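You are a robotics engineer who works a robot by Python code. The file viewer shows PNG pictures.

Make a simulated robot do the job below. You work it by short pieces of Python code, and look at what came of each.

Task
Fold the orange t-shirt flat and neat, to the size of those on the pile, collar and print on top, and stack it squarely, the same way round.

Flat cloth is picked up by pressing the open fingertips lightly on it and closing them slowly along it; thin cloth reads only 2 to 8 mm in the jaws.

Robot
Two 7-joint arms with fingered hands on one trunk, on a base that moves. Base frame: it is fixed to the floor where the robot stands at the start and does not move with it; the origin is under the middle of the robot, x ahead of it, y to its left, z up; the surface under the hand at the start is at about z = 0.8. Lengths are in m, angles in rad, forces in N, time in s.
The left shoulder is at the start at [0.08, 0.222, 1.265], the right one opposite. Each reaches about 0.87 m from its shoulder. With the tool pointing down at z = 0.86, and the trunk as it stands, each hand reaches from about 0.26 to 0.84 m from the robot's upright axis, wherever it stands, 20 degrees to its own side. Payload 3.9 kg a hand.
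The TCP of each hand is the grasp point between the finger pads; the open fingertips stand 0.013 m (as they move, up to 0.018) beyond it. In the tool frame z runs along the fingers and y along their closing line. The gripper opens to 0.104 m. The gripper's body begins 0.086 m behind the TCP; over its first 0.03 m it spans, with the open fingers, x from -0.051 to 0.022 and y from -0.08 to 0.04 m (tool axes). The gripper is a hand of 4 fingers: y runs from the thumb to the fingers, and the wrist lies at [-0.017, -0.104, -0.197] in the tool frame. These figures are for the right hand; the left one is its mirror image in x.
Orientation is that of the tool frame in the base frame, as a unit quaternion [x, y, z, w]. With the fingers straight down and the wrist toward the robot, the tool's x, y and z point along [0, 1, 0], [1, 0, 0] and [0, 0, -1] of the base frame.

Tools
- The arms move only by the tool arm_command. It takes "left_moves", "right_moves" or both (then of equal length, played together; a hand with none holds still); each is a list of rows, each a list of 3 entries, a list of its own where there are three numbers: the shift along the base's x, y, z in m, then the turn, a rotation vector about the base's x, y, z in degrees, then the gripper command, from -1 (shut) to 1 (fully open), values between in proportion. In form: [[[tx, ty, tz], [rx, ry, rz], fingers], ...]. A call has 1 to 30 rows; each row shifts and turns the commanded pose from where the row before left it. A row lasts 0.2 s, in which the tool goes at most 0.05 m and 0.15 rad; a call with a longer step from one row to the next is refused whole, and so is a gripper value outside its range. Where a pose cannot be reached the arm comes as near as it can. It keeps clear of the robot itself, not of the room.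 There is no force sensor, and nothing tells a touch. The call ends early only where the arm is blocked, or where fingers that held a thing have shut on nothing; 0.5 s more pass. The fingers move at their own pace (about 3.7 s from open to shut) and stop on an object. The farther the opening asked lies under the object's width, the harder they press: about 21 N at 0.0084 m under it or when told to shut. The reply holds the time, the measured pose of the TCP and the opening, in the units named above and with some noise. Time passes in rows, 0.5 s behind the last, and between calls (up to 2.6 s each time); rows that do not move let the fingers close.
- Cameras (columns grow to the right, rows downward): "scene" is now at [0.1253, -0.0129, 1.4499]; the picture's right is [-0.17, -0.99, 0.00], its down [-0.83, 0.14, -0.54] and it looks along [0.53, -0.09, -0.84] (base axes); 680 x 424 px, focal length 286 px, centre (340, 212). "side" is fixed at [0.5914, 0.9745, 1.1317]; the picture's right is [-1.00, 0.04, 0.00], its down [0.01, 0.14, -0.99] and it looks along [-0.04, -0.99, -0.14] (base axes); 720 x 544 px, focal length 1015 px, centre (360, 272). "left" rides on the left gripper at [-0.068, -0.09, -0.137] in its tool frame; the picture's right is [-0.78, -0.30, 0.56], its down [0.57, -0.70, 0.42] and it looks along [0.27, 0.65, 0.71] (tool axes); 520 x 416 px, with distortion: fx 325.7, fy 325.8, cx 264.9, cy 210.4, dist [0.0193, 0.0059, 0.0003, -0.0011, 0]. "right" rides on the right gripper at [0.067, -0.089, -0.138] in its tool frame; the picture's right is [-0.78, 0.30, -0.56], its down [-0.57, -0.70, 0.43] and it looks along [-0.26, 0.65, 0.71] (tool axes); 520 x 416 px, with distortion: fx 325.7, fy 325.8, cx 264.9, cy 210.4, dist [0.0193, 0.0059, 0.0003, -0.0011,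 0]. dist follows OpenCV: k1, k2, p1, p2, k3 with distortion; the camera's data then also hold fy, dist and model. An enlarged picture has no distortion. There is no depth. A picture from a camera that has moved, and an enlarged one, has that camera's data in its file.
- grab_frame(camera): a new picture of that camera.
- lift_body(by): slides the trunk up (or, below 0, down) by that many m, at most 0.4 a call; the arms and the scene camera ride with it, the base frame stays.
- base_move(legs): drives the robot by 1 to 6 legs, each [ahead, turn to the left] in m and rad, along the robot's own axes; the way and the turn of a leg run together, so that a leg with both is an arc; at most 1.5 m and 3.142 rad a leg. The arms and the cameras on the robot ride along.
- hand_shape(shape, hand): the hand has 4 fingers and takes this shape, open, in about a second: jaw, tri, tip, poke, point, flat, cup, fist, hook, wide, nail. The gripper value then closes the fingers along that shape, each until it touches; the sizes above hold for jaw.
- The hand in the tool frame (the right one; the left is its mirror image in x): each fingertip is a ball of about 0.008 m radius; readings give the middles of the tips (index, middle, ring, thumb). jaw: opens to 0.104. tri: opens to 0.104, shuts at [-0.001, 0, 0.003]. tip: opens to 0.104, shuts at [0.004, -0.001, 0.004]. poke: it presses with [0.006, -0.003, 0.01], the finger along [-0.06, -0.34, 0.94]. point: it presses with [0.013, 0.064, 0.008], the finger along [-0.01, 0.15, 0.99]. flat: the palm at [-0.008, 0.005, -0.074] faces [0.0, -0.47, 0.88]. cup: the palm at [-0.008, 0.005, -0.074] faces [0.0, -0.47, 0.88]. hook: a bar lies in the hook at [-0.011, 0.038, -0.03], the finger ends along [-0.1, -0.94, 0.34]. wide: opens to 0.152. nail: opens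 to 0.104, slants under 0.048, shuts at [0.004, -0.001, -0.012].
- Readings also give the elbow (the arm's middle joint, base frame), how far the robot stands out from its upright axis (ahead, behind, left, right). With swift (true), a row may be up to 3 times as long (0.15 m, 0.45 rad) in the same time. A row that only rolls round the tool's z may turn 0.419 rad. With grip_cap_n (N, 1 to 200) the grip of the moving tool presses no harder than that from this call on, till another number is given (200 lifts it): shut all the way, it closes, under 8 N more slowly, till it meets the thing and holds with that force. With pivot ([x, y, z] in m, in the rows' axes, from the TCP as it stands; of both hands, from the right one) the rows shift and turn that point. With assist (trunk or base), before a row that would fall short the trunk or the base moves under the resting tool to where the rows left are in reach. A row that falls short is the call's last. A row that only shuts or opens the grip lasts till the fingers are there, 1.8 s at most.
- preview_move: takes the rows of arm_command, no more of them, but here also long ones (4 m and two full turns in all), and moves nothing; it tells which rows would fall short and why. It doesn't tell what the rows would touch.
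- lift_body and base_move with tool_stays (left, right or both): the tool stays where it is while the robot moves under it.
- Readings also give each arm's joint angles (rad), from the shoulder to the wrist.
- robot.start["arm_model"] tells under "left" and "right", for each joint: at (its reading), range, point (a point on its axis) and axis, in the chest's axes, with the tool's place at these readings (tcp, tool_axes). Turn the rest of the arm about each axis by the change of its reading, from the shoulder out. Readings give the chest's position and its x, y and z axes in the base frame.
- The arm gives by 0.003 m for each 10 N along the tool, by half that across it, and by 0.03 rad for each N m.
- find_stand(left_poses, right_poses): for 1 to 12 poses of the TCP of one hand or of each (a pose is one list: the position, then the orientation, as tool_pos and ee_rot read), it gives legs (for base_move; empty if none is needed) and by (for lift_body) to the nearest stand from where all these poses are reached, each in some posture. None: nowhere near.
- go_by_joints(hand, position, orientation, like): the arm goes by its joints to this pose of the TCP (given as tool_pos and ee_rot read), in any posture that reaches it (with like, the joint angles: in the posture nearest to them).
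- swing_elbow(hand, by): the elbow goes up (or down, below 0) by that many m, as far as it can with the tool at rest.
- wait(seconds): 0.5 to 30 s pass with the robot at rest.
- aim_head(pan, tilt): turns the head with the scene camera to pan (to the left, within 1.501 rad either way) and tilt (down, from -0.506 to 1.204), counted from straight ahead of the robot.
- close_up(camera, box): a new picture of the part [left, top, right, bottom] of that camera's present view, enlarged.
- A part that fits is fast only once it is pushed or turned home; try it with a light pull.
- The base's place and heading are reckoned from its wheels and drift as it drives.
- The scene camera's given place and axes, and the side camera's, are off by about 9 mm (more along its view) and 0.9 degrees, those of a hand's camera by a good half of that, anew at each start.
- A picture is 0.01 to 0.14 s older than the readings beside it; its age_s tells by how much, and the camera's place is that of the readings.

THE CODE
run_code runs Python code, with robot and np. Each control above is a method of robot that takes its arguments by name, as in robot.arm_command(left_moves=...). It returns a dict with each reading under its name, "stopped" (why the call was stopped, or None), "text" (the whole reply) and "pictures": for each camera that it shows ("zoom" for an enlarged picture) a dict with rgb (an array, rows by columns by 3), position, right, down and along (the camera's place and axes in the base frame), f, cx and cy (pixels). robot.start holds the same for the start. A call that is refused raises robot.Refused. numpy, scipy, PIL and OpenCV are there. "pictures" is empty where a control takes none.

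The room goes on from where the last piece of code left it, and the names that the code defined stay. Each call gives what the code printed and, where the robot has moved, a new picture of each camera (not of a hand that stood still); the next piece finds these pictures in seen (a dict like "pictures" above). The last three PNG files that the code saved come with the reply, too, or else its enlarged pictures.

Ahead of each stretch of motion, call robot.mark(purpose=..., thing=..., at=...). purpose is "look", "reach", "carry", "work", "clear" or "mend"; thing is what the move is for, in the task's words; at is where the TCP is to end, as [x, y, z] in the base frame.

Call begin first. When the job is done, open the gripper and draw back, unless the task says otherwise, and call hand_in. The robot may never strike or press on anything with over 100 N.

Request:
begin()

```text
The code runs in /workdir/runs/start0.
clock: 0.0
left_tool_pos: [0.4899, 0.1243, 1.0729]
left_ee_rot: [0.707, 0.708, -0.005, 0.0]
left_width: 0.1036
left_shape: jaw
left_fingertips: [[-0.0121, 0.0588, 0.0027], [0.0114, 0.0606, 0.004], [0.035, 0.0599, -0.001], [0.0006, -0.0602, 0.0013]]
left_joint angles: [0.482, 0.707, -0.564, 2.393, 0.442, -1.829, 1.007]
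left_elbow: [0.2281, 0.385, 1.0752]
right_tool_pos: [0.4486, -0.2552, 1.0733]
right_ee_rot: [0.708, 0.707, -0.003, 0.004]
right_width: 0.1036
right_shape: jaw
right_fingertips: [[0.0125, 0.0588, 0.0035], [-0.0103, 0.0591, 0.004], [-0.034, 0.0591, 0.0008], [-0.0004, -0.0601, 0.0005]]
right_joint angles: [0.127, 0.264, -0.045, 2.506, 0.19, -1.955, 0.272]
right_elbow: [0.1391, -0.2949, 0.9889]
trunk travel left (down, up): [-0.715, 0.225]
robot x, y, heading: [0.004, -0.0014, -0.004]
stands out: [0.57, 0.24, 0.46, 0.35]
chest position: [0.0003, -0.0, 1.2622]
chest axes: [[1.0, 0.0, -0.0001], [0.0, 1.0, 0.0], [0.0001, 0.0, 1.0]]
head pan, tilt: [-0.171, 1.005]
at 0 s; pictures: scene, right, left, side
```

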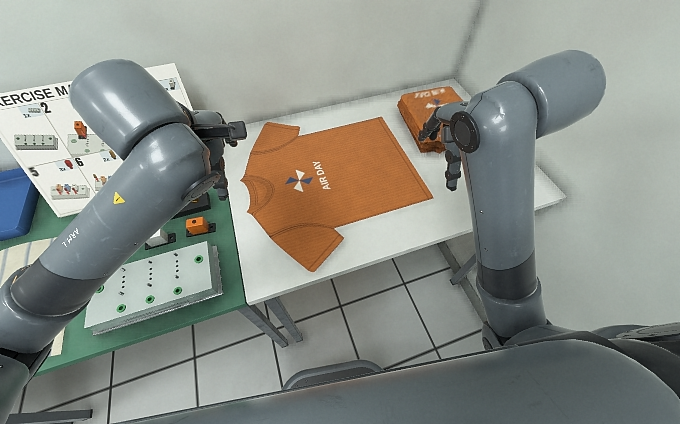

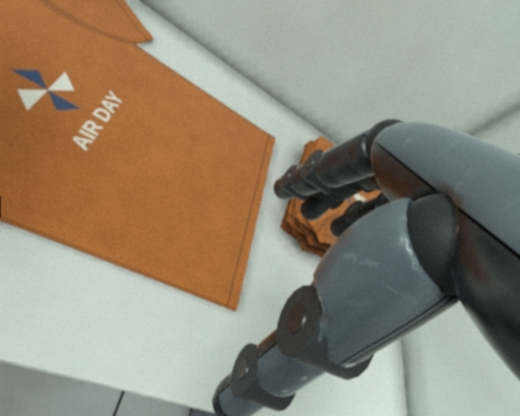

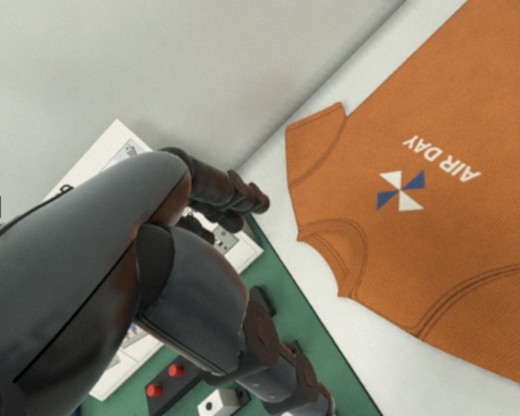

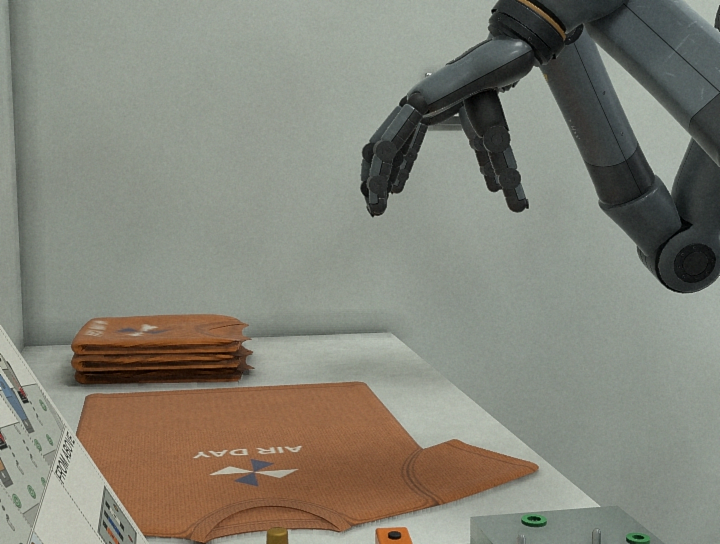

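```python
import json
from PIL import Image
print(robot.start.keys())
print(robot.start['arm_model'])
for k,p in robot.start['pictures'].items():
    print(k,{a:b for a,b in p.items() if a!='rgb'})
a=robot.close_up(camera='scene',box=[200,70,480,280])
b=robot.close_up(camera='scene',box=[380,70,480,170])
c=robot.close_up(camera='side',box=[50,280,290,420])
Z=[a,b,c]
```

```text
dict_keys(['stopped', 'text', 'clock', 'left_tool_pos', 'left_ee_rot', 'left_width', 'left_shape', 'left_fingertips', 'left_joint angles', 'left_elbow', 'right_tool_pos', 'right_ee_rot', 'right_width', 'right_shape', 'right_fingertips', 'right_joint angles', 'right_elbow', 'trunk travel left (down, up)', 'robot x, y, heading', 'stands out', 'chest position', 'chest axes', 'head pan, tilt', 'pictures', 'arm_model'])
{'left': {'at': [0.48189, 0.70599, -0.56409, 2.39372, 0.44122, -1.82998, 1.00723], 'range': [[-1.15192, 2.96706], [-0.40143, 2.56563], [-2.56563, 2.56563], [0.03491, 2.51327], [-2.86234, 2.86234], [-2.00713, 2.00713], [-3.00197, 3.00197]], 'point': [[0.0698, 0.1535, 0.0001], [0.0793, 0.2223, 0.0023], [0.1163, 0.276, -0.055], [0.2277, 0.3853, -0.1873], [0.2836, 0.2975, -0.143], [0.3864, 0.1422, 0.0081], [0.4192, 0.142, -0.0361]], 'axis': [[0.0, -0.9553, -0.2955], [0.8861, -0.137, 0.4429], [-0.4259, -0.6179, 0.6609], [-0.319, -0.581, -0.7488], [-0.2636, 0.8132, -0.5188], [-0.6772, -0.539, -0.5009], [-0.5965, 0.0036, 0.8026]], 'slides': [False, False, False, False, False, False, False], 'tcp': [0.4895, 0.1244, -0.1891], 'tool_axes': [[-0.0024, 1.0, -0.0062], [1.0, 0.0024, -0.0067], [-0.0067, -0.0063, -1.0]]}, 'right': {'at': [0.12671, 0.26424, -0.04451, 2.50682, 0.19024, -1.95477, 0.27262], 'range': [[-1.15192, 2.96706], [-0.40143, 2.56563], [-2.56563, 2.56563], [0.03491, 2.51327], [-2.86234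, 2.86234], [-2.00713, 2.00713], [-3.00197, 3.00197]], 'point': [[0.0698, -0.1535, 0.0001], [0.0724, -0.223, 0.0002], [0.0834, -0.2455, -0.0828], [0.1385, -0.2954, -0.2734], [0.2175, -0.2702, -0.1966], [0.3431, -0.2701, 0.0077], [0.3764, -0.2705, -0.0362]], 'axis': [[0.0, -0.9553, 0.2955], [-0.992, -0.0373, -0.1208], [0.1264, -0.2588, -0.9576], [0.0486, -0.9626, 0.2665], [0.4857, 0.256, 0.8358], [0.2127, -0.962, 0.171], [0.6041, -0.008, -0.7969]], 'slides': [False, False, False, False, False, False, False], 'tcp': [0.4482, -0.2552, -0.1887], 'tool_axes': [[0.0019, 1.0, -0.0086], [1.0, -0.0019, 0.0028], [0.0028, -0.0087, -1.0]]}}
scene {'position': array([ 0.1253, -0.0129,  1.4499]), 'right': array([-0.17  , -0.9854,  0.    ]), 'down': array([-0.8323,  0.1436, -0.5354]), 'along': array([ 0.5276, -0.091 , -0.8446]), 'f': 286.3, 'cx': 340.0, 'cy': 212.0, 'age_s': 0.035}
right {'position': array([ 0.3587, -0.1858,  1.2097]), 'right': array([ 0.2935, -0.7715,  0.5645]), 'down': array([-0.7017, -0.5749, -0.4209]), 'along': array([ 0.6492, -0.2725, -0.7101]), 'f': 325.7, 'cx': 264.9, 'cy': 210.4, 'fy': 325.8, 'dist': array([ 0.0193,  0.0059,  0.0003, -0.0011,  0.    ]), 'model': 'radial', 'age_s': 0.04}
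left {'position': array([0.4009, 0.0563, 1.2117]), 'right': array([-0.299 , -0.78  , -0.5497]), 'down': array([-0.7057,  0.5685, -0.4228]), 'along': array([ 0.6423,  0.2616, -0.7204]), 'f': 325.7, 'cx': 264.9, 'cy': 210.4, 'fy': 325.8, 'dist': array([ 0.0193,  0.0059,  0.0003, -0.0011,  0.    ]), 'model': 'radial', 'age_s': 0.031}
side {'position': array([0.5914, 0.9745, 1.1317]), 'right': array([-0.9993,  0.0367,  0.    ]), 'down': array([ 0.0052,  0.1422, -0.9898]), 'along': array([-0.0363, -0.9892, -0.1423]), 'f': 1015.1, 'cx': 360.0, 'cy': 272.0, 'age_s': 0.08}
at 0 s; pictures: 002_zoom.png, 003_zoom.png, 004_zoom.png
```

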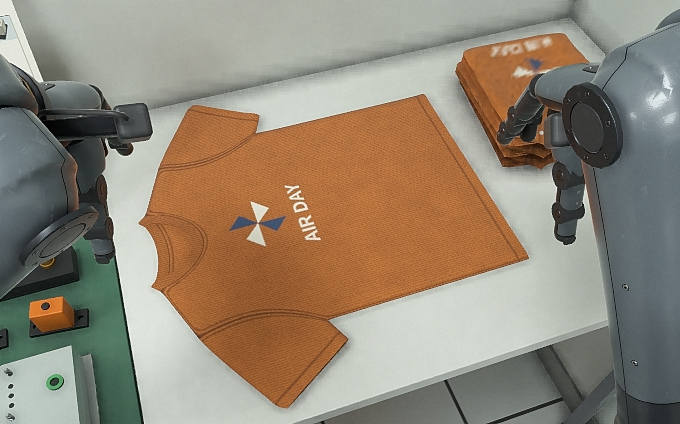

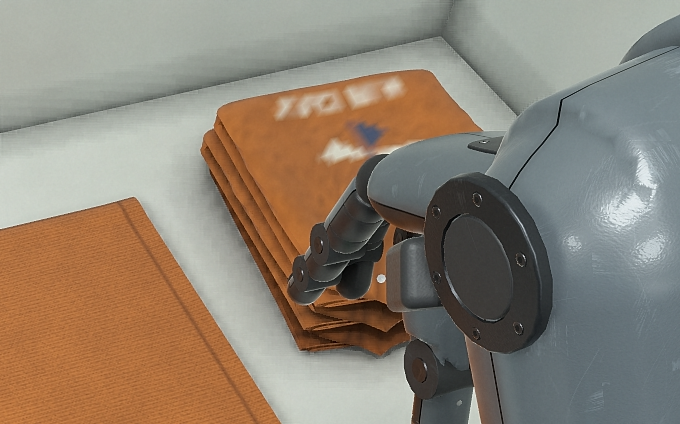

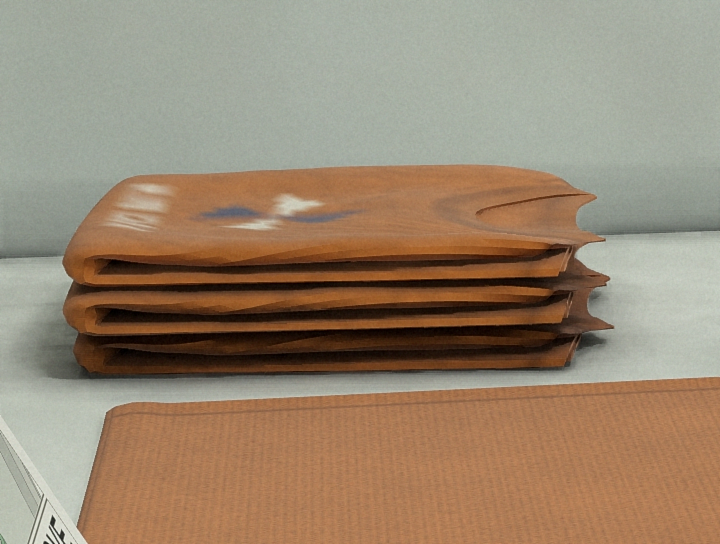

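```python
import cv2
from PIL import Image, ImageDraw
def ray(p,u,v):
    f=p['f']; fy=p.get('fy',f)
    x=(u-p['cx'])/f; y=(v-p['cy'])/fy
    if p.get('dist') is not None:
        K=np.array([[f,0,p['cx']],[0,fy,p['cy']],[0,0,1.]])
        x,y=cv2.undistortPoints(np.array([[[u,v]]],float),K,np.array(p['dist'],float))[0,0]
    d=np.array(p['along'])+x*np.array(p['right'])+y*np.array(p['down'])
    return np.array(p['position'],float),d/np.linalg.norm(d)
def onz(p,u,v,z):
    o,d=ray(p,u,v); return o+d*(z-o[2])/d[2]
def proj(p,P):
    P=np.asarray(P,float); Q=P-np.array(p['position'])
    zc=Q@np.array(p['along']); x=Q@np.array(p['right'])/zc; y=Q@np.array(p['down'])/zc
    if p.get('dist') is not None:
        k1,k2,p1,p2,k3=p['dist']; r2=x*x+y*y; s=1+k1*r2+k2*r2*r2+k3*r2**3
        x,y=x*s+2*p1*x*y+p2*(r2+2*x*x), y*s+p1*(r2+2*y*y)+2*p2*x*y
    return np.stack([p['cx']+p['f']*x,p['cy']+p.get('fy',p['f'])*y],-1)
def tri(*obs):
    A=np.zeros((3,3));b=np.zeros(3);R=[]
    for p,u,v in obs:
        o,d=ray(p,u,v);M=np.eye(3)-np.outer(d,d);A+=M;b+=M@o;R.append((o,M))
    X=np.linalg.solve(A,b);return X.round(4),[round(float(np.linalg.norm(M@(X-o))),4) for o,M in R]
def topview(p,z,xr=(0.25,0.95),yr=(-0.75,0.25),s=1000,grid=0.05,name=None):
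    # image: up = +x, left = +y
    H=int((xr[1]-xr[0])*s);W=int((yr[1]-yr[0])*s)
    X=xr[1]-(np.arange(H)+.5)/s;Y=yr[1]-(np.arange(W)+.5)/s
    P=np.stack([np.repeat(X[:,None],W,1),np.repeat(Y[None],H,0),np.full((H,W),z)],-1)
    uv=proj(p,P).astype(np.float32)
    im=cv2.remap(np.ascontiguousarray(p['rgb']),uv[...,0],uv[...,1],cv2.INTER_CUBIC)
    I=Image.fromarray(im);d=ImageDraw.Draw(I,'RGBA')
    if grid:
        for x in np.arange(np.ceil(xr[0]/grid)*grid,xr[1],grid):
            r=(xr[1]-x)*s;d.line([(0,r),(W,r)],fill=(0,0,255,60));d.text((2,r),'%.2f'%x,fill=(0,0,255,255))
        for y in np.arange(np.ceil(yr[0]/grid)*grid,yr[1],grid):
            c=(yr[1]-y)*s;d.line([(c,0),(c,H)],fill=(0,0,255,60));d.text((c+2,2),'%.2f'%y,fill=(0,0,255,255))
    if name:I.save(name)
    return I
S0=robot.start['pictures']
zs=Z[0]['pictures']['zoom']
print({a:b for a,b in zs.items() if a!='rgb'})
sd=S0['side'];R0=S0['right'];L0=S0['left']
print('logo',tri((zs,257.5,223),(sd,255.5,472),(R0,46.5,90),(L0,400,190.5)))
print('logo s+side',tri((zs,257.5,223),(sd,255.5,472)))
print('logo hands',tri((R0,46.5,90),(L0,400,190.5)))
print('hem near',tri((zs,528.5,258),(sd,364,381.5),(R0,236.5,309.5)))
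print('hem far',tri((zs,425,94),(sd,86,396),(R0,274.5,137.5)))
print('sleeve near cuff top',tri((zs,285,408),(sd,539,467)))
print('sleeve near cuff low',tri((zs,348.5,339),(sd,456,439.5)))
print('sleeve far cuff low',tri((zs,259,115),(L0,341,102),(R0,152,40.5)))
print('collar near',tri((zs,151,287),(L0,338,295)))
print('collar far',tri((zs,139,222),(L0,297,239)))
topview(zs,0.8,name='top.png')
```

```text
{'position': array([ 0.1253, -0.0129,  1.4499]), 'right': array([-0.17  , -0.9854,  0.    ]), 'down': array([-0.8323,  0.1436, -0.5354]), 'along': array([ 0.5276, -0.091 , -0.8446]), 'f': 578.0, 'cx': 340.0, 'cy': 286.7, 'age_s': 0.035}
logo (array([0.6612, 0.0128, 0.7971]), [0.0026, 0.0029, 0.0109, 0.0067])
logo s+side (array([0.6592, 0.0153, 0.797 ]), [0.0008, 0.0008])
logo hands (array([0.6618, 0.011 , 0.7995]), [0.0087, 0.0087])
hem near (array([ 0.542 , -0.3564,  0.7932]), [0.0065, 0.0052, 0.0105])
hem far (array([ 0.8979, -0.2949,  0.7974]), [0.0059, 0.0071, 0.0129])
sleeve near cuff top (array([0.3777, 0.0096, 0.7959]), [0.0001, 0.0001])
sleeve near cuff low (array([ 0.4511, -0.0797,  0.7981]), [0.0023, 0.0023])
sleeve far cuff low (array([ 0.8937, -0.0105,  0.7924]), [0.0024, 0.0101, 0.0119])
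collar near (array([0.5658, 0.1583, 0.8111]), [0.0035, 0.0035])
collar far (array([0.6543, 0.1673, 0.8388]), [0.0031, 0.0031])
at 0 s; pictures: top.png
```

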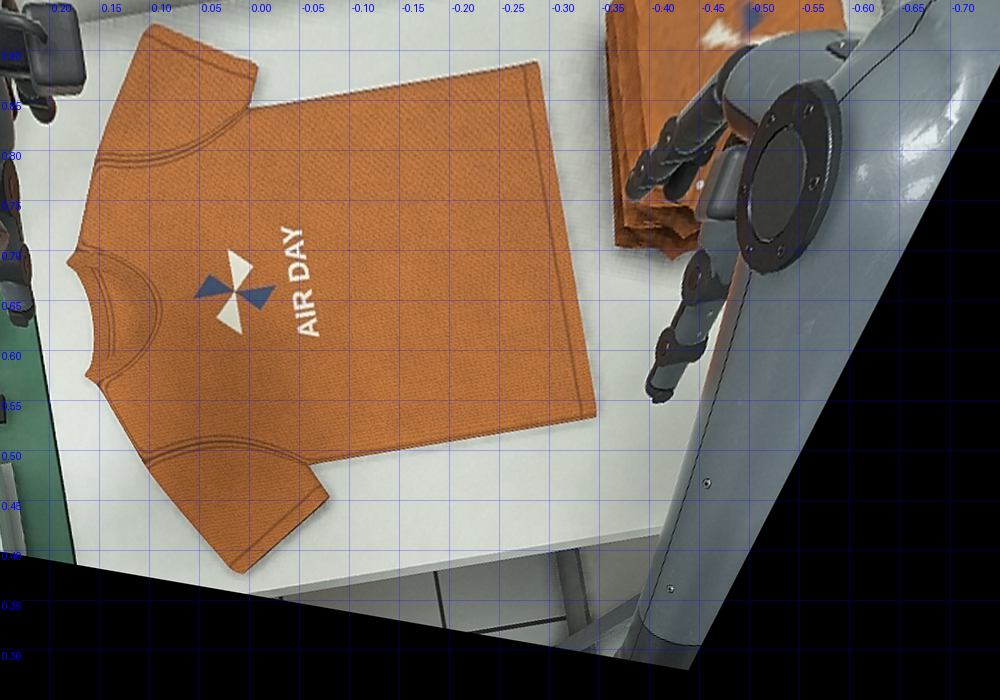

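```python
a=robot.close_up(camera='scene',box=[190,50,590,320])['pictures']['zoom']
topview(a,0.797,xr=(0.25,1.15),yr=(-0.95,0.35),s=900,name='top.png')
zp=Z[1]['pictures']['zoom'];zd=Z[2]['pictures']['zoom']
print('pile logo',tri((zp,371,152),(zd,277,214)))
print('pile bottom near-left',tri((zp,300,350),(zd,570,366)))
print('pile bottom collar pt',tri((zp,381,357),(zd,613,328)))
print('pile top far-left',tri((zp,218,110),(zd,66,255)))
print('pile top far-right',tri((zp,430,71),(zd,130,177)))
b=robot.close_up(camera='right',box=[250,110,400,270])
```

```text
pile logo (array([ 0.8516, -0.4609,  0.844 ]), [0.0024, 0.0024])
pile bottom near-left (array([ 0.7066, -0.3685,  0.7922]), [0.003, 0.003])
pile bottom collar pt (array([ 0.6897, -0.4241,  0.7949]), [0.0013, 0.0013])
pile top far-left (array([ 0.9253, -0.3604,  0.8444]), [0.0002, 0.0002])
pile top far-right (array([ 0.9385, -0.5421,  0.8466]), [0.0018, 0.0018])
at 0 s; pictures: top.png
```

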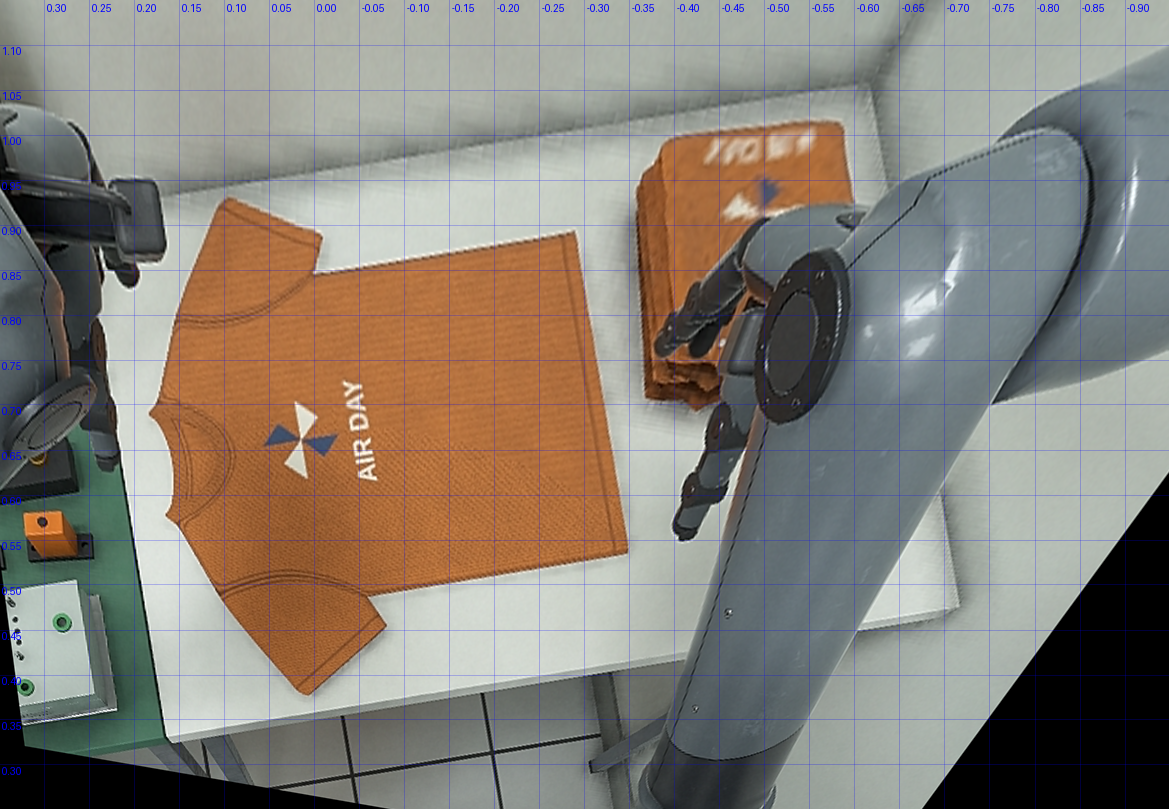

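```python
import time
a=robot.close_up(camera='side',box=[170,470,370,544])
b=robot.close_up(camera='side',box=[420,410,560,510])
c=robot.close_up(camera='right',box=[180,220,290,325])
```

```text
at 0 s; pictures: 007_zoom.png, 008_zoom.png, 009_zoom.png
```

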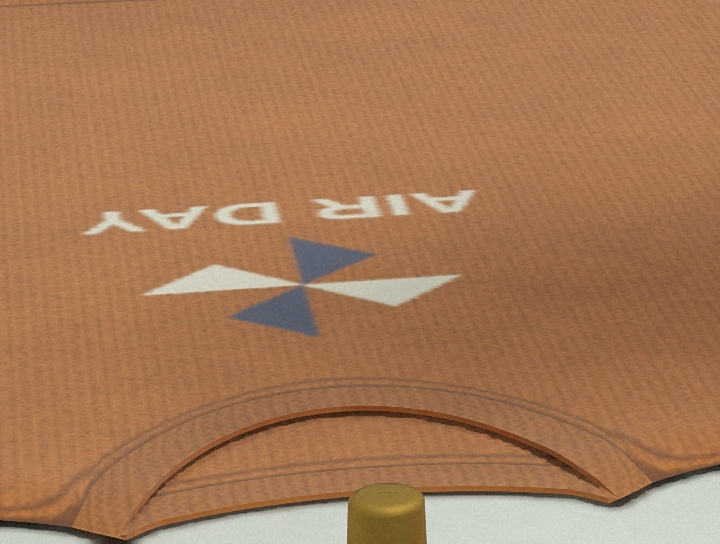

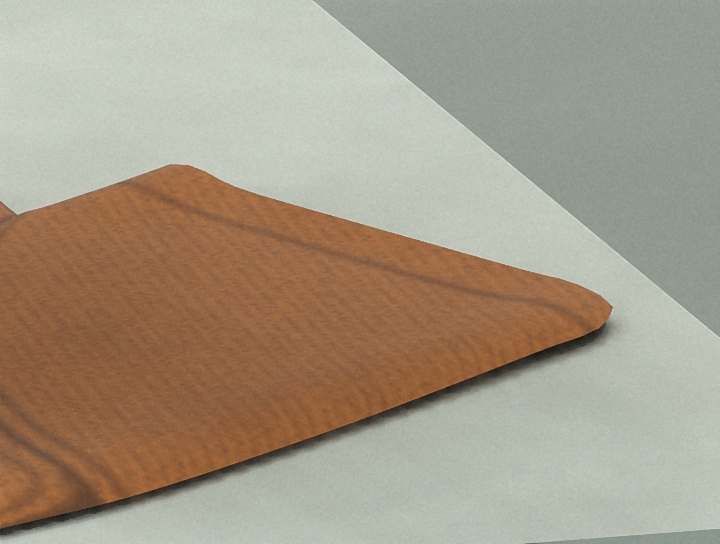

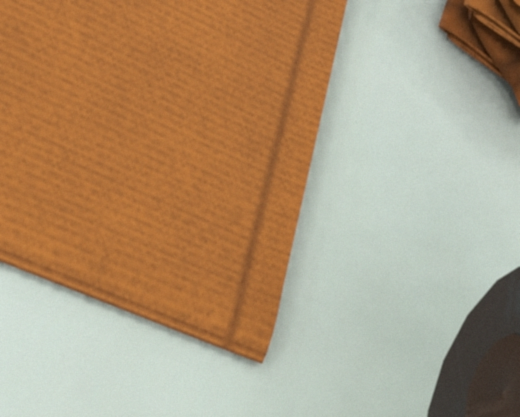

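```python
a=robot.close_up(camera='left',box=[280,200,400,310])
b=robot.close_up(camera='scene',box=[290,215,360,280])
c=robot.close_up(camera='side',box=[180,300,270,390])
```

```text
at 0 s; pictures: 010_zoom.png, 011_zoom.png, 012_zoom.png
```

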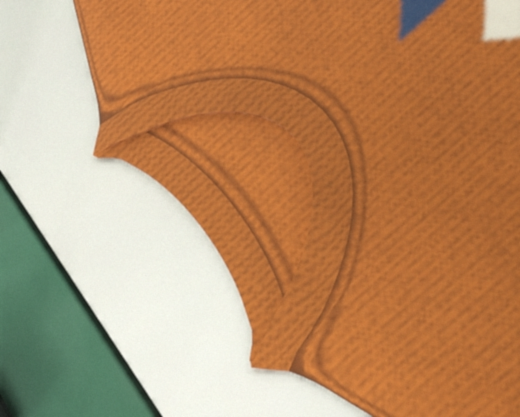

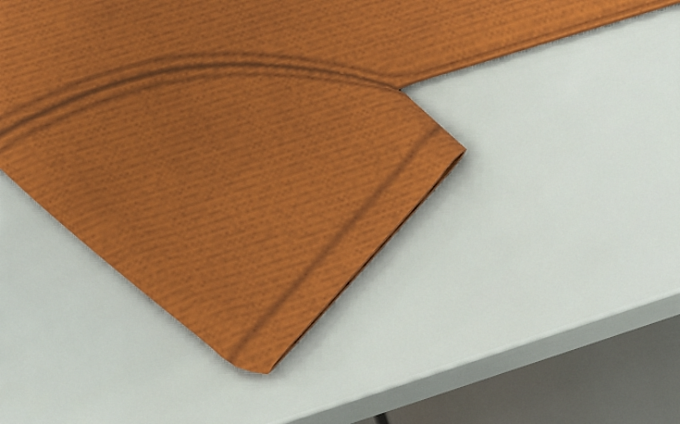

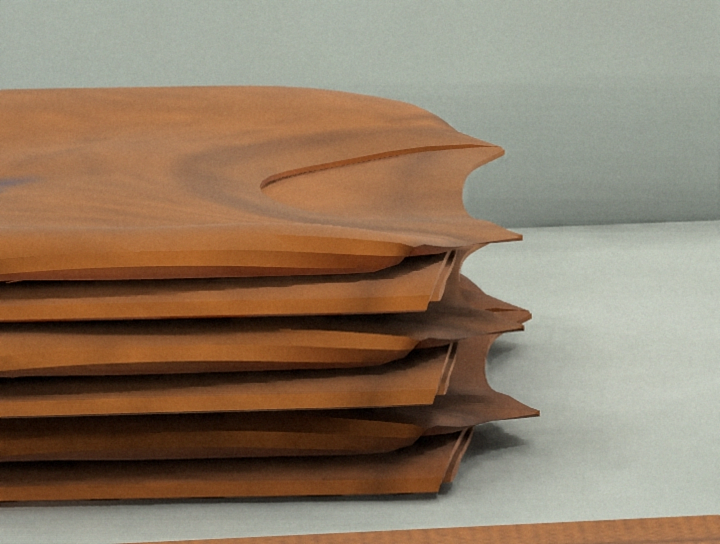

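```python
robot.mark(purpose='look',thing='pile, side wall and room for the base',at=[0.4486,-0.2552,1.0733])
r=robot.aim_head(pan=-0.75,tilt=1.0)
print(r['text'])
H1=r['pictures'].get('scene') or robot.grab_frame(camera='scene')['pictures']['scene']
```

```text
clock: 1.4
left_tool_pos: [0.4898, 0.1243, 1.0729]
left_ee_rot: [0.707, 0.708, -0.005, 0.0]
left_width: 0.1036
left_shape: jaw
left_fingertips: [[-0.0121, 0.0588, 0.0027], [0.0114, 0.0606, 0.004], [0.035, 0.0599, -0.001], [0.0006, -0.0602, 0.0013]]
left_joint angles: [0.482, 0.707, -0.564, 2.393, 0.442, -1.829, 1.007]
left_elbow: [0.2281, 0.385, 1.0752]
right_tool_pos: [0.4486, -0.2552, 1.0733]
right_ee_rot: [0.708, 0.707, -0.003, 0.004]
right_width: 0.1036
right_shape: jaw
right_fingertips: [[0.0125, 0.0588, 0.0035], [-0.0103, 0.0591, 0.004], [-0.034, 0.0591, 0.0008], [-0.0004, -0.0601, 0.0005]]
right_joint angles: [0.127, 0.264, -0.045, 2.506, 0.19, -1.955, 0.272]
right_elbow: [0.1391, -0.2949, 0.9889]
trunk travel left (down, up): [-0.715, 0.225]
robot x, y, heading: [0.004, -0.0014, -0.004]
stands out: [0.57, 0.24, 0.46, 0.35]
chest position: [0.0003, -0.0, 1.2622]
chest axes: [[1.0, 0.0, -0.0001], [0.0, 1.0, 0.0], [0.0001, 0.0, 1.0]]
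head pan, tilt: [-0.749, 0.998]
at 1 s; pictures: scene, side
```

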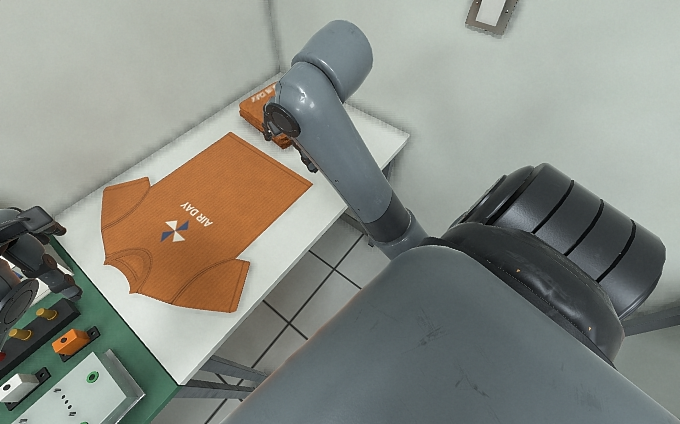

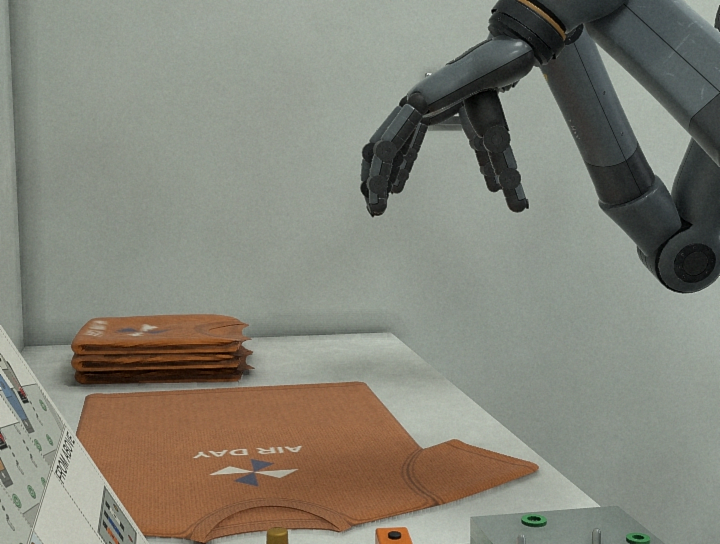

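```python
from scipy.spatial.transform import Rotation as Rot
sc=S0['scene']
h=robot.close_up(camera='scene',box=[80,50,440,400])['pictures']['zoom']
for n,(p,u,v,z) in dict(nl=(H1,180,385,.797),nr=(H1,410,133,.797),fl=(H1,52,217,.797),nl0=(sc,247,303,.797),nr0=(sc,567,195,.797),fr0=(sc,454,78,.797),
   base_l=(sc,283,388,.3),base_f=(sc,340,362,.3),base_r=(sc,385,370,.3),base_f2=(sc,340,362,.2),wallfloor=(H1,362,232,0),wallfloor2=(H1,340,216,0),wf3=(H1,625,335,0),wf4=(H1,679,325,0),wf0=(sc,485,320,0)).items():
    print(n,onz(p,u,v,z).round(3))
TH=np.radians(9.4)
U=np.array([np.cos(TH),np.sin(TH),0]);V=np.array([-np.sin(TH),np.cos(TH),0]);EZ=np.array([0,0,1.])
def T2B(u,v,z): return u*U+v*V+z*EZ
def B2T(P): P=np.asarray(P,float);return np.stack([P@U,P@V,P@EZ],-1)
def tview(p,z,ur=(0.3,1.0),vr=(-0.85,0.2),s=1100,grid=0.05,name=None,marks=()):
    H=int((ur[1]-ur[0])*s);W=int((vr[1]-vr[0])*s)
    X=ur[1]-(np.arange(H)+.5)/s;Y=vr[1]-(np.arange(W)+.5)/s
    P=X[:,None,None]*U+Y[None,:,None]*V+z*EZ
    uv=proj(p,P).astype(np.float32)
    im=cv2.remap(np.ascontiguousarray(p['rgb']),uv[...,0],uv[...,1],cv2.INTER_CUBIC)
    I=Image.fromarray(im);d=ImageDraw.Draw(I,'RGBA')
    if grid:
        for x in np.arange(np.ceil(ur[0]/grid)*grid,ur[1],grid):
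            r=(ur[1]-x)*s;d.line([(0,r),(W,r)],fill=(0,0,255,50));d.text((2,r),'%.2f'%x,fill=(0,0,255,255))
        for y in np.arange(np.ceil(vr[0]/grid)*grid,vr[1],grid):
            c=(vr[1]-y)*s;d.line([(c,0),(c,H)],fill=(0,0,255,50));d.text((c+2,2),'%.2f'%y,fill=(0,0,255,255))
    for m in marks:
        c=(vr[1]-m[1])*s;r=(ur[1]-m[0])*s;d.ellipse([c-3,r-3,c+3,r+3],outline=(0,255,0,255),width=2)
    if name:I.save(name)
    return I
tview(zs,0.799,name='t0.png');tview(h,0.799,name='t1.png');tview(zd,0.847,ur=(0.55,0.95),vr=(-0.8,-0.4),s=1800,name='t2.png')
```

```text
nl [0.333 0.164 0.797]
nr [ 0.484 -0.719  0.797]
fl [0.929 0.239 0.797]
nl0 [0.33  0.164 0.797]
nr0 [ 0.481 -0.72   0.797]
fr0 [ 1.059 -0.618  0.797]
base_l [0.174 0.177 0.3  ]
base_f [ 0.219 -0.029  0.3  ]
base_r [ 0.167 -0.181  0.3  ]
base_f2 [ 0.227 -0.03   0.2  ]
wallfloor [ 0.603 -0.687  0.   ]
wallfloor2 [ 0.769 -0.668  0.   ]
wf3 [-0.631 -1.203  0.   ]
wf4 [-0.791 -1.442  0.   ]
wf0 [ 0.302 -0.755  0.   ]
at 1 s; pictures: t0.png, t1.png, t2.png
```

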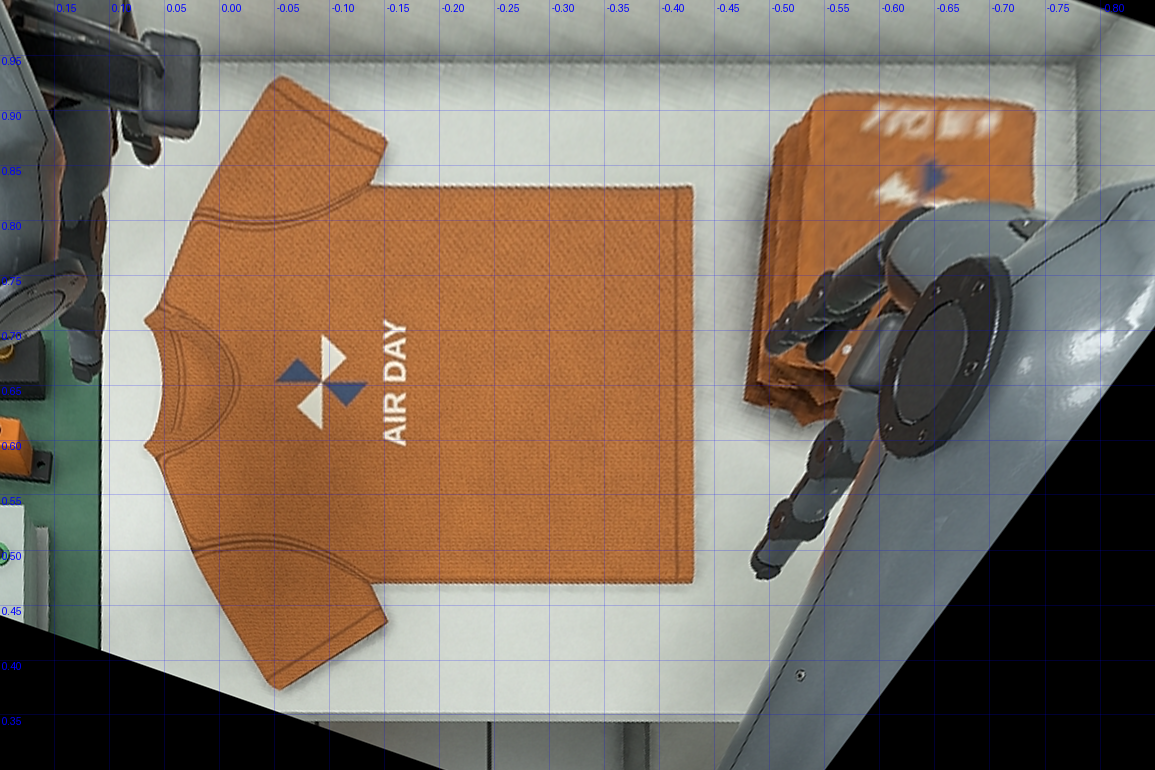

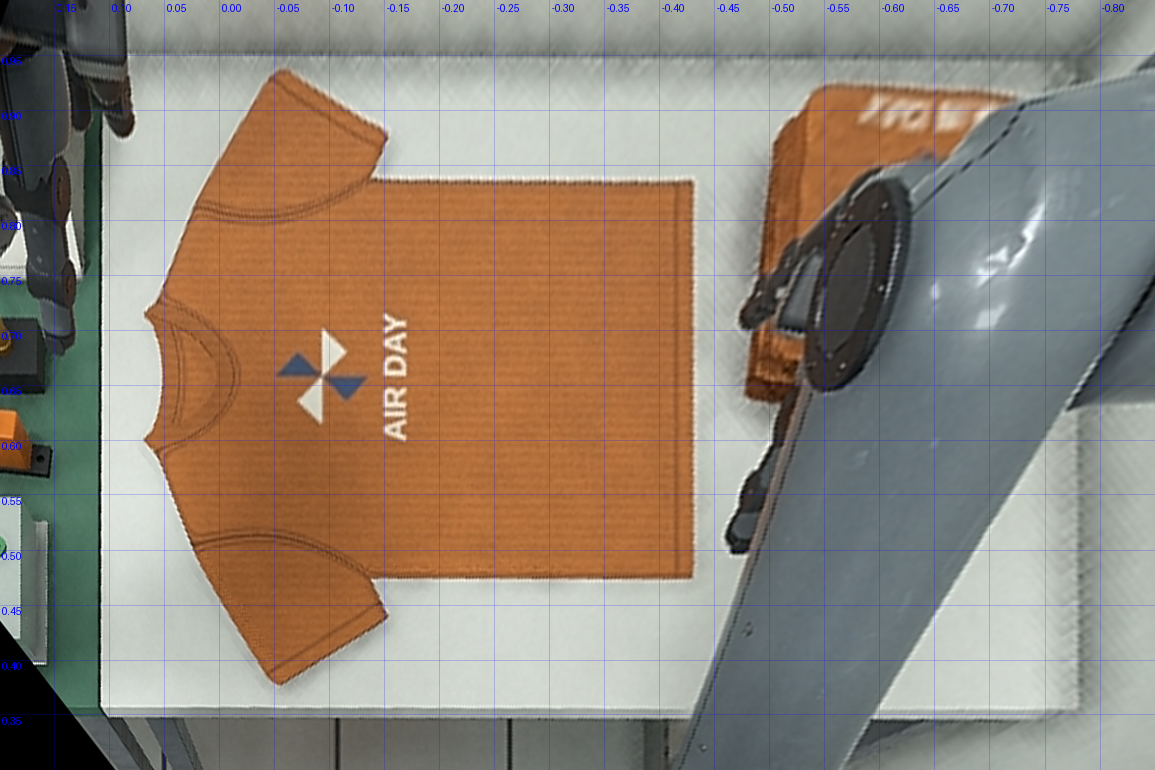

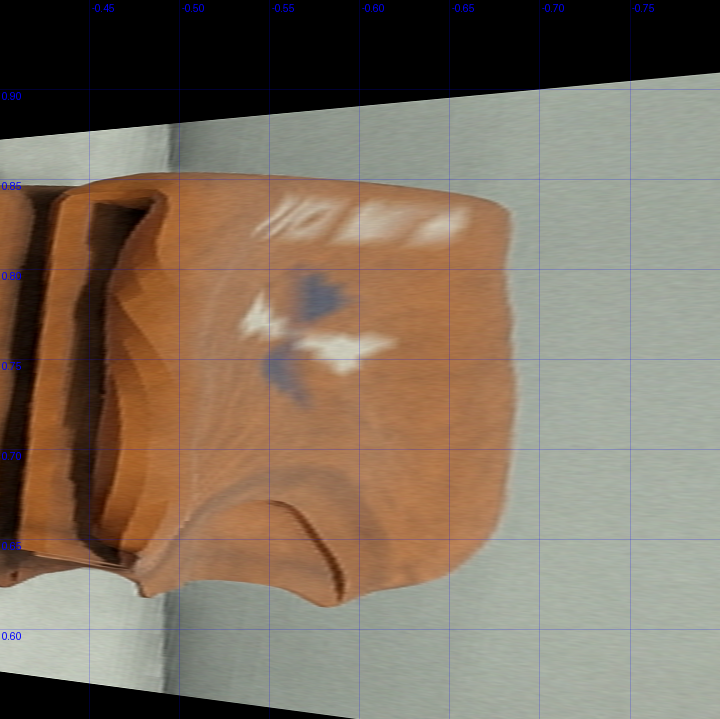

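```python
from scipy.optimize import least_squares
AM=robot.start['arm_model']
def fk(side,q):
    m=AM[side];R=np.eye(3);t=np.zeros(3);pts=[]
    for a,p,q0,qi in zip(m['axis'],m['point'],m['at'],q):
        a=np.array(a);a=a/np.linalg.norm(a);p=np.array(p)
        pts.append(R@p+t)
        th=qi-q0;K=np.array([[0,-a[2],a[1]],[a[2],0,-a[0]],[-a[1],a[0],0]])
        Ri=np.eye(3)+np.sin(th)*K+(1-np.cos(th))*K@K
        t=t+R@(p-Ri@p);R=R@Ri
    return R@np.array(m['tcp'])+t,R@np.array(m['tool_axes']).T,np.array(pts)
RD=np.array([[0,1,0],[1,0,0],[0,0,-1.]]).T
def ori(yaw=0,pitch=0,roll=0):
    # table-frame yaw (deg, finger side), pitch>0 tips lean toward finger side, roll about closing line
    return (Rot.from_euler('z',np.degrees(TH)+yaw,degrees=True)*Rot.from_euler('y',-pitch,degrees=True)*Rot.from_euler('x',roll,degrees=True)).as_matrix()@RD
def ik(side,P,R,stand,q0=None,w=0.003):
    su,sv,hd,cz=stand
    C=T2B(su,sv,cz);Rc=Rot.from_euler('z',TH+np.radians(hd)).as_matrix()
    p=Rc.T@(P-C);Rr=Rc.T@R
    rg=np.array(AM[side]['range']);lo,hi=rg[:,0]+0.05,rg[:,1]-0.05
    q0=np.clip(np.array(AM[side]['at'] if q0 is None else q0),lo+1e-3,hi-1e-3)
    def f(q):
        a,b,_=fk(side,q)
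        return np.r_[a-p,0.2*Rot.from_matrix(b@Rr.T).as_rotvec(),w*(q-q0)]
    s=least_squares(f,q0,bounds=(lo,hi),max_nfev=60)
    e=np.linalg.norm(f(s.x)[:6]);pts=fk(side,s.x)[2]
    return s.x,e,B2T(pts@Rc.T+C)
for side in AM:
    q=np.array(AM[side]['at']);q[3]=0.3
    p=fk(side,q)[2];print(side,np.linalg.norm(p[3]-p[1]),np.linalg.norm(p[5]-p[3]),np.linalg.norm(p[5]-p[1]))
tests={'L1':('left',(0.56,0.02,0.81),(0,0)),'R1':('right',(0.56,-0.41,0.81),(0,0)),'L1t':('left',(0.56,0.02,0.82),(0,30)),'R1t':('right',(0.56,-0.41,0.82),(0,30)),
'L2':('left',(0.75,0.02,0.81),(0,-15)),'R2':('right',(0.75,-0.41,0.81),(0,-15)),
'L2u':('left',(0.55,0.02,1.03),(0,0)),'R2u':('right',(0.55,-0.41,1.03),(0,0)),
'L3':('left',(0.73,-0.19,0.81),(-105,0)),'R3':('right',(0.58,-0.19,0.81),(-65,0)),
'L4':('left',(0.845,-0.52,0.87),(-20,0)),'R4':('right',(0.83,-0.67,0.87),(20,0))}
for stand in [(0.15,-0.25,-10,1.2),(0.15,-0.3,-10,1.2),(0.15,-0.35,-10,1.2),(0.15,-0.3,-15,1.12)]:
    print(stand)
    for k,(s,P,o) in tests.items():
        q,e,pts=ik(s,T2B(*P),ori(*o),stand)
        print('  ',k,round(e,4),q.round(2),'elb',pts[3].round(2))
```

```text
left 0.29075714952516646 0.3499492248884114 0.638592100545415
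right 0.2906336697631573 0.3485949798835318 0.6363611638191893
(0.15, -0.25, -10, 1.2)
   L1 0.0001 [-0.7   0.71 -0.12  2.4   0.12 -0.99  0.68] elb [0.13 0.16 1.02]
   R1 0.0001 [-0.2   0.23 -0.65  2.17 -0.22 -1.3   0.47] elb [ 0.14 -0.52  0.92]
   L1t 0.0003 [-0.24  1.66 -1.06  2.21 -1.05 -1.09  2.48] elb [0.3  0.25 1.2 ]
   R1t 0.0002 [-0.71 -0.09 -0.58  2.14 -0.49 -0.39  0.16] elb [ 0.03 -0.4   0.96]
   L2 0.0001 [ 0.18  0.87 -0.32  1.76  0.67 -1.3   0.6 ] elb [0.37 0.15 1.02]
   R2 0.0001 [ 0.56  0.02 -0.4   1.33  0.12 -1.44  0.38] elb [ 0.36 -0.49  0.97]
   L2u 0.0756 [-0.07  0.78  0.45  2.46  1.03 -1.96  0.55] elb [0.3  0.17 1.  ]
   R2u 0.0053 [ 0.11 -0.35 -0.53  2.41 -0.51 -1.96 -0.  ] elb [ 0.25 -0.38  0.94]
   L3 0.0002 [ 0.51  0.51 -0.35  1.48  1.25 -1.55 -1.18] elb [0.45 0.04 0.99]
   R3 0.0125 [ 0.31 -0.35 -1.04  1.27 -0.51 -1.96  1.96] elb [ 0.29 -0.37  0.95]
   L4 0.006 [ 1.44 -0.17 -1.61  0.38  1.17 -0.76  0.94] elb [ 0.49 -0.23  1.14]
   R4 0.0003 [ 0.82  0.39 -0.    0.94  0.69 -1.2  -0.54] elb [ 0.41 -0.6   1.05]
(0.15, -0.3, -10, 1.2)
   L1 0.0001 [-0.74  0.63  0.06  2.37  0.3  -0.96  0.47] elb [0.11 0.09 1.02]
   R1 0.0001 [-0.14  0.2  -0.79  2.11 -0.31 -1.33  0.59] elb [ 0.15 -0.56  0.91]
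   L1t 0.0003 [-0.22  1.79 -1.11  2.14 -1.12 -1.06  2.7 ] elb [0.3  0.19 1.24]
   R1t 0.0003 [-0.32  0.44 -0.87  2.04 -0.99 -0.74  1.2 ] elb [ 0.08 -0.62  0.94]
   L2 0.0001 [ 0.13  0.9  -0.22  1.72  0.73 -1.27  0.49] elb [0.36 0.11 1.02]
   R2 0.0001 [ 0.59 -0.05 -0.46  1.28  0.08 -1.44  0.46] elb [ 0.37 -0.52  0.97]
   L2u 0.0582 [-0.14  0.66  0.63  2.46  1.   -1.96  0.34] elb [0.28 0.1  0.98]
   R2u 0.0035 [ 0.11 -0.35 -0.69  2.34 -0.56 -1.96  0.13] elb [ 0.25 -0.42  0.94]
   L3 0.0002 [ 0.45  0.56 -0.27  1.49  1.28 -1.6  -1.25] elb [0.44 0.01 0.99]
   R3 0.0232 [ 0.58 -0.35 -1.2   1.15 -0.11 -1.96  2.21] elb [ 0.34 -0.42  0.98]
   L4 0.0003 [ 1.14  0.01 -0.96  0.76  0.47 -1.01  0.84] elb [ 0.51 -0.22  1.09]
   R4 0.0002 [ 0.76  0.32 -0.05  1.08  0.62 -1.22 -0.42] elb [ 0.4  -0.63  1.03]
(0.15, -0.35, -10, 1.2)
   L1 0.0001 [-0.74  0.57  0.21  2.31  0.49 -0.95  0.26] elb [0.11 0.03 1.02]
   R1 0.0001 [-0.07  0.15 -0.9   2.03 -0.38 -1.38  0.7 ] elb [ 0.17 -0.6   0.91]
   L1t 0.0003 [-0.22  1.88 -1.15  2.05 -1.21 -1.04  2.9 ] elb [0.31 0.14 1.26]
   R1t 0.0002 [-0.14  0.44 -1.06  1.98 -1.01 -0.94  1.31] elb [ 0.13 -0.67  0.93]
   L2 0.0001 [ 0.1   0.92 -0.13  1.65  0.79 -1.24  0.36] elb [0.35 0.07 1.03]
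   R2 0.0001 [ 0.64 -0.12 -0.51  1.2   0.05 -1.42  0.54] elb [ 0.38 -0.54  0.98]
   L2u 0.0362 [-0.16  0.55  0.77  2.46  0.95 -1.96  0.16] elb [0.26 0.03 0.97]
   R2u 0.006 [ 0.85  0.58 -0.98  2.46  0.53 -1.96  1.35] elb [ 0.4  -0.73  1.06]
   L3 0.0002 [ 0.41  0.6  -0.18  1.48  1.31 -1.66 -1.33] elb [ 0.43 -0.02  0.99]
   R3 0.0097 [ 1.37 -0.35 -1.66  1.09  1.09 -1.8   2.73] elb [ 0.44 -0.44  1.11]
   L4 0.0002 [ 1.    0.16 -0.9   1.03  0.42 -1.09  0.81] elb [ 0.52 -0.21  1.06]
   R4 0.0002 [ 0.72  0.26 -0.1   1.17  0.55 -1.23 -0.32] elb [ 0.4  -0.66  1.01]
(0.15, -0.3, -15, 1.12)
   L1 0.0261 [-1.1   1.09  0.38  2.46  0.53 -0.76  0.84] elb [0.16 0.17 1.09]
   R1 0.0001 [ 0.05  0.15 -0.84  2.21 -0.23 -1.59  0.56] elb [ 0.19 -0.56  0.83]
   L1t 0.0098 [-1.1   0.32  0.13  2.46 -0.15 -0.26  0.62] elb [0.04 0.02 0.98]
   R1t 0.0002 [-0.25  0.34 -0.93  2.23 -0.78 -0.9   0.84] elb [ 0.08 -0.59  0.84]
   L2 0.0001 [ 0.02  0.87  0.1   1.88  0.75 -1.51  0.43] elb [0.37 0.1  0.94]
   R2 0.0001 [ 0.74 -0.11 -0.47  1.3   0.13 -1.59  0.45] elb [ 0.38 -0.52  0.92]
   L2u 0.0482 [-1.1   1.19  1.45  2.46  1.7  -1.4   0.55] elb [0.19 0.18 1.13]
   R2u 0.0079 [ 1.06  0.68 -0.76  2.46  0.92 -1.96  1.32] elb [ 0.39 -0.72  1.05]
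   L3 0.0002 [ 0.39  0.63 -0.07  1.71  1.34 -1.76 -1.1 ] elb [0.45 0.02 0.92]
   R3 0.0568 [ 0.51 -0.35 -1.19  1.37 -0.27 -1.96  2.03] elb [ 0.31 -0.43  0.89]
   L4 0.0002 [ 1.1   0.2  -0.83  1.09  0.47 -1.26  0.85] elb [ 0.54 -0.19  1.01]
   R4 0.0002 [ 0.93  0.28 -0.08  1.06  0.62 -1.34 -0.38] elb [ 0.41 -0.63  0.98]
at 1 s; pictures: none, as the robot has not moved
```

```python
rng=np.random.default_rng(0)
def ikm(side,P,R,stand,n=4):
    best=None
    rg=np.array(AM[side]['range'])
    for i in range(n):
        q0=np.array(AM[side]['at']) if i==0 else np.clip(np.array([0.6,0.4,-0.6,1.5,0.3,-1.3,0.5])+rng.normal(0,0.7,7),rg[:,0]+.1,rg[:,1]-.1)
        q,e,pts=ik(side,P,R,stand,q0,w=0.001)
        if best is None or e<best[1]:best=(q,e,pts)
        if e<0.001:break
    return best
for stand in [(0.15,-0.28,-10,1.26),(0.15,-0.28,0,1.26),(0.15,-0.28,-20,1.26),(0.15,-0.25,-15,1.26),(0.15,-0.28,-10,1.33),(0.12,-0.3,-10,1.26),(0.1,-0.2,-20,1.26)]:
    out=[]
    for yaw in (-50,-65,-80):
        for z,pt in((0.81,0),(1.08,0),(1.08,25)):
            q,e,pts=ikm('right',T2B(0.585,-0.19,z),ori(yaw,pt),stand,3)
            out.append('%d/%.2f/%d:%.3f'%(yaw,z,pt,e))
    print(stand,' '.join(out))
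    out=[]
    for k,(s,P,o) in {**{k:tests[k] for k in('L4','R4','L3')},'L2u':('left',(0.56,0.02,1.0),(0,20)),'R2u':('right',(0.56,-0.41,1.0),(0,20)),'L3u':('left',(0.73,-0.19,1.08),(-105,0)),'L4u':('left',(0.6,-0.5,1.08),(-20,10)),'R4u':('right',(0.59,-0.65,1.08),(20,10))}.items():
        q,e,pts=ikm(s,T2B(*P),ori(*o),stand,3);out.append('%s:%.3f'%(k,e))
    print('     ',' '.join(out))
```

```text
(0.15, -0.28, -10, 1.26) -50/0.81/0:0.000 -50/1.08/0:0.000 -50/1.08/25:0.059 -65/0.81/0:0.000 -65/1.08/0:0.000 -65/1.08/25:0.000 -80/0.81/0:0.000 -80/1.08/0:0.000 -80/1.08/25:0.004
      L4:0.004 R4:0.000 L3:0.000 L2u:0.032 R2u:0.000 L3u:0.000 L4u:0.000 R4u:0.000
(0.15, -0.28, 0, 1.26) -50/0.81/0:0.000 -50/1.08/0:0.000 -50/1.08/25:0.000 -65/0.81/0:0.000 -65/1.08/0:0.000 -65/1.08/25:0.087 -80/0.81/0:0.015 -80/1.08/0:0.122 -80/1.08/25:0.000
      L4:0.035 R4:0.000 L3:0.000 L2u:0.008 R2u:0.008 L3u:0.000 L4u:0.000 R4u:0.000
(0.15, -0.28, -20, 1.26) -50/0.81/0:0.000 -50/1.08/0:0.000 -50/1.08/25:0.068 -65/0.81/0:0.014 -65/1.08/0:0.000 -65/1.08/25:0.006 -80/0.81/0:0.027 -80/1.08/0:0.000 -80/1.08/25:0.028
      L4:0.000 R4:0.003 L3:0.000 L2u:0.003 R2u:0.000 L3u:0.000 L4u:0.000 R4u:0.000
(0.15, -0.25, -15, 1.26) -50/0.81/0:0.000 -50/1.08/0:0.000 -50/1.08/25:0.050 -65/0.81/0:0.000 -65/1.08/0:0.000 -65/1.08/25:0.000 -80/0.81/0:0.000 -80/1.08/0:0.000 -80/1.08/25:0.000
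      L4:0.003 R4:0.000 L3:0.000 L2u:0.028 R2u:0.000 L3u:0.000 L4u:0.000 R4u:0.000
(0.15, -0.28, -10, 1.33) -50/0.81/0:0.000 -50/1.08/0:0.000 -50/1.08/25:0.000 -65/0.81/0:0.002 -65/1.08/0:0.000 -65/1.08/25:0.000 -80/0.81/0:0.014 -80/1.08/0:0.000 -80/1.08/25:0.014
      L4:0.026 R4:0.000 L3:0.000 L2u:0.000 R2u:0.000 L3u:0.000 L4u:0.000 R4u:0.000
(0.12, -0.3, -10, 1.26) -50/0.81/0:0.000 -50/1.08/0:0.000 -50/1.08/25:0.064 -65/0.81/0:0.001 -65/1.08/0:0.000 -65/1.08/25:0.103 -80/0.81/0:0.014 -80/1.08/0:0.000 -80/1.08/25:0.020
      L4:0.013 R4:0.000 L3:0.000 L2u:0.012 R2u:0.000 L3u:0.000 L4u:0.000 R4u:0.000
(0.1, -0.2, -20, 1.26) -50/0.81/0:0.000 -50/1.08/0:0.000 -50/1.08/25:0.000 -65/0.81/0:0.000 -65/1.08/0:0.000 -65/1.08/25:0.000 -80/0.81/0:0.000 -80/1.08/0:0.088 -80/1.08/25:0.000
      L4:0.042 R4:0.058 L3:0.000 L2u:0.035 R2u:0.000 L3u:0.000 L4u:0.000 R4u:0.000
at 1 s; pictures: none, as the robot has not moved
```

```python
from scipy.spatial.transform import Slerp
ST={'r':r};CMD={};GR={'left':1.0,'right':1.0}
def sync(r=None):
    r=r or ST['r']
    for s in('left','right'):
        CMD[s]=(np.array(r[s+'_tool_pos'],float),Rot.from_quat(r[s+'_ee_rot']).as_matrix())
sync()
def gw(w): return float(np.clip(2*w/0.104-1,-1,1))
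def rows_from(side,poses):
    p,R=CMD[side];out=[]
    for P,Rn,g in poses:
        out.append([[float(x) for x in P-p],[float(x) for x in Rot.from_matrix(Rn@R.T).as_rotvec(degrees=True)],float(g)]);p,R=P,Rn
    return out
def ease(n):
    t=np.arange(1,n+1)/n;return 0.5*t+0.5*(t*t*(3-2*t))
def seg(a,b,n,e=True):
    s=ease(n) if e else np.arange(1,n+1)/n
    sl=Slerp([0,1],Rot.from_matrix([a[1],b[1]]))
    return [(a[0]+(b[0]-a[0])*t,sl(min(t,1)).as_matrix(),a[2]+(b[2]-a[2])*t) for t in s]
def cur(side): return (CMD[side][0],CMD[side][1],GR[side])
def show(r):
    print('t',r['clock'],'stopped',r['stopped'],'base',r['robot x, y, heading'],'chest z',r['chest position'][2])
    for s in('left','right'):
        P=np.array(r[s+'_tool_pos']);R=Rot.from_quat(r[s+'_ee_rot']).as_matrix()
        tips=np.array(r[s+'_fingertips'])
        print(s,'T',B2T(P).round(4),'err',(B2T(P-CMD[s][0])*1000).round(1),'rot',(B2T(Rot.from_matrix(R@CMD[s][1].T).as_rotvec(degrees=True))).round(1),'w',r[s+'_width'],'elb',B2T(r[s+'_elbow']).round(2))
        print('   q',r[s+'_joint angles'],'tipz',(P+tips@R.T)[:,2].round(4),'tips',tips.round(4).tolist())
def go(L=None,R=None,preview=False,**kw):
    a={}
    if L is not None:a['left_moves']=rows_from('left',L)
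    if R is not None:a['right_moves']=rows_from('right',R)
    if preview:
        print(robot.preview_move(**a)['text']);return
    r=robot.arm_command(**a,**kw);ST['r']=r
    for s,X in(('left',L),('right',R)):
        if X is not None:CMD[s]=(X[-1][0],X[-1][1]);GR[s]=X[-1][2]
    show(r)
    if r['stopped']:print(r['text'])
    return r
W0=0.046
Lp=seg(cur('left'),(np.array([0.47,0.31,1.03]),RD,gw(W0)),10)
Rp=seg(cur('right'),(np.array([0.45,-0.05,1.03]),RD,gw(W0)),10)
go(Lp,Rp,preview=True)
```

```text
every row is in reach
left fingertips at the last pose, as now bent (base frame): [[0.529, 0.298, 1.027], [0.53, 0.321, 1.026], [0.53, 0.345, 1.03], [0.41, 0.31, 1.029]]
right fingertips at the last pose, as now bent (base frame): [[0.509, -0.038, 1.027], [0.51, -0.061, 1.026], [0.509, -0.085, 1.03], [0.39, -0.05, 1.029]]
at 1 s; pictures: scene, side
```

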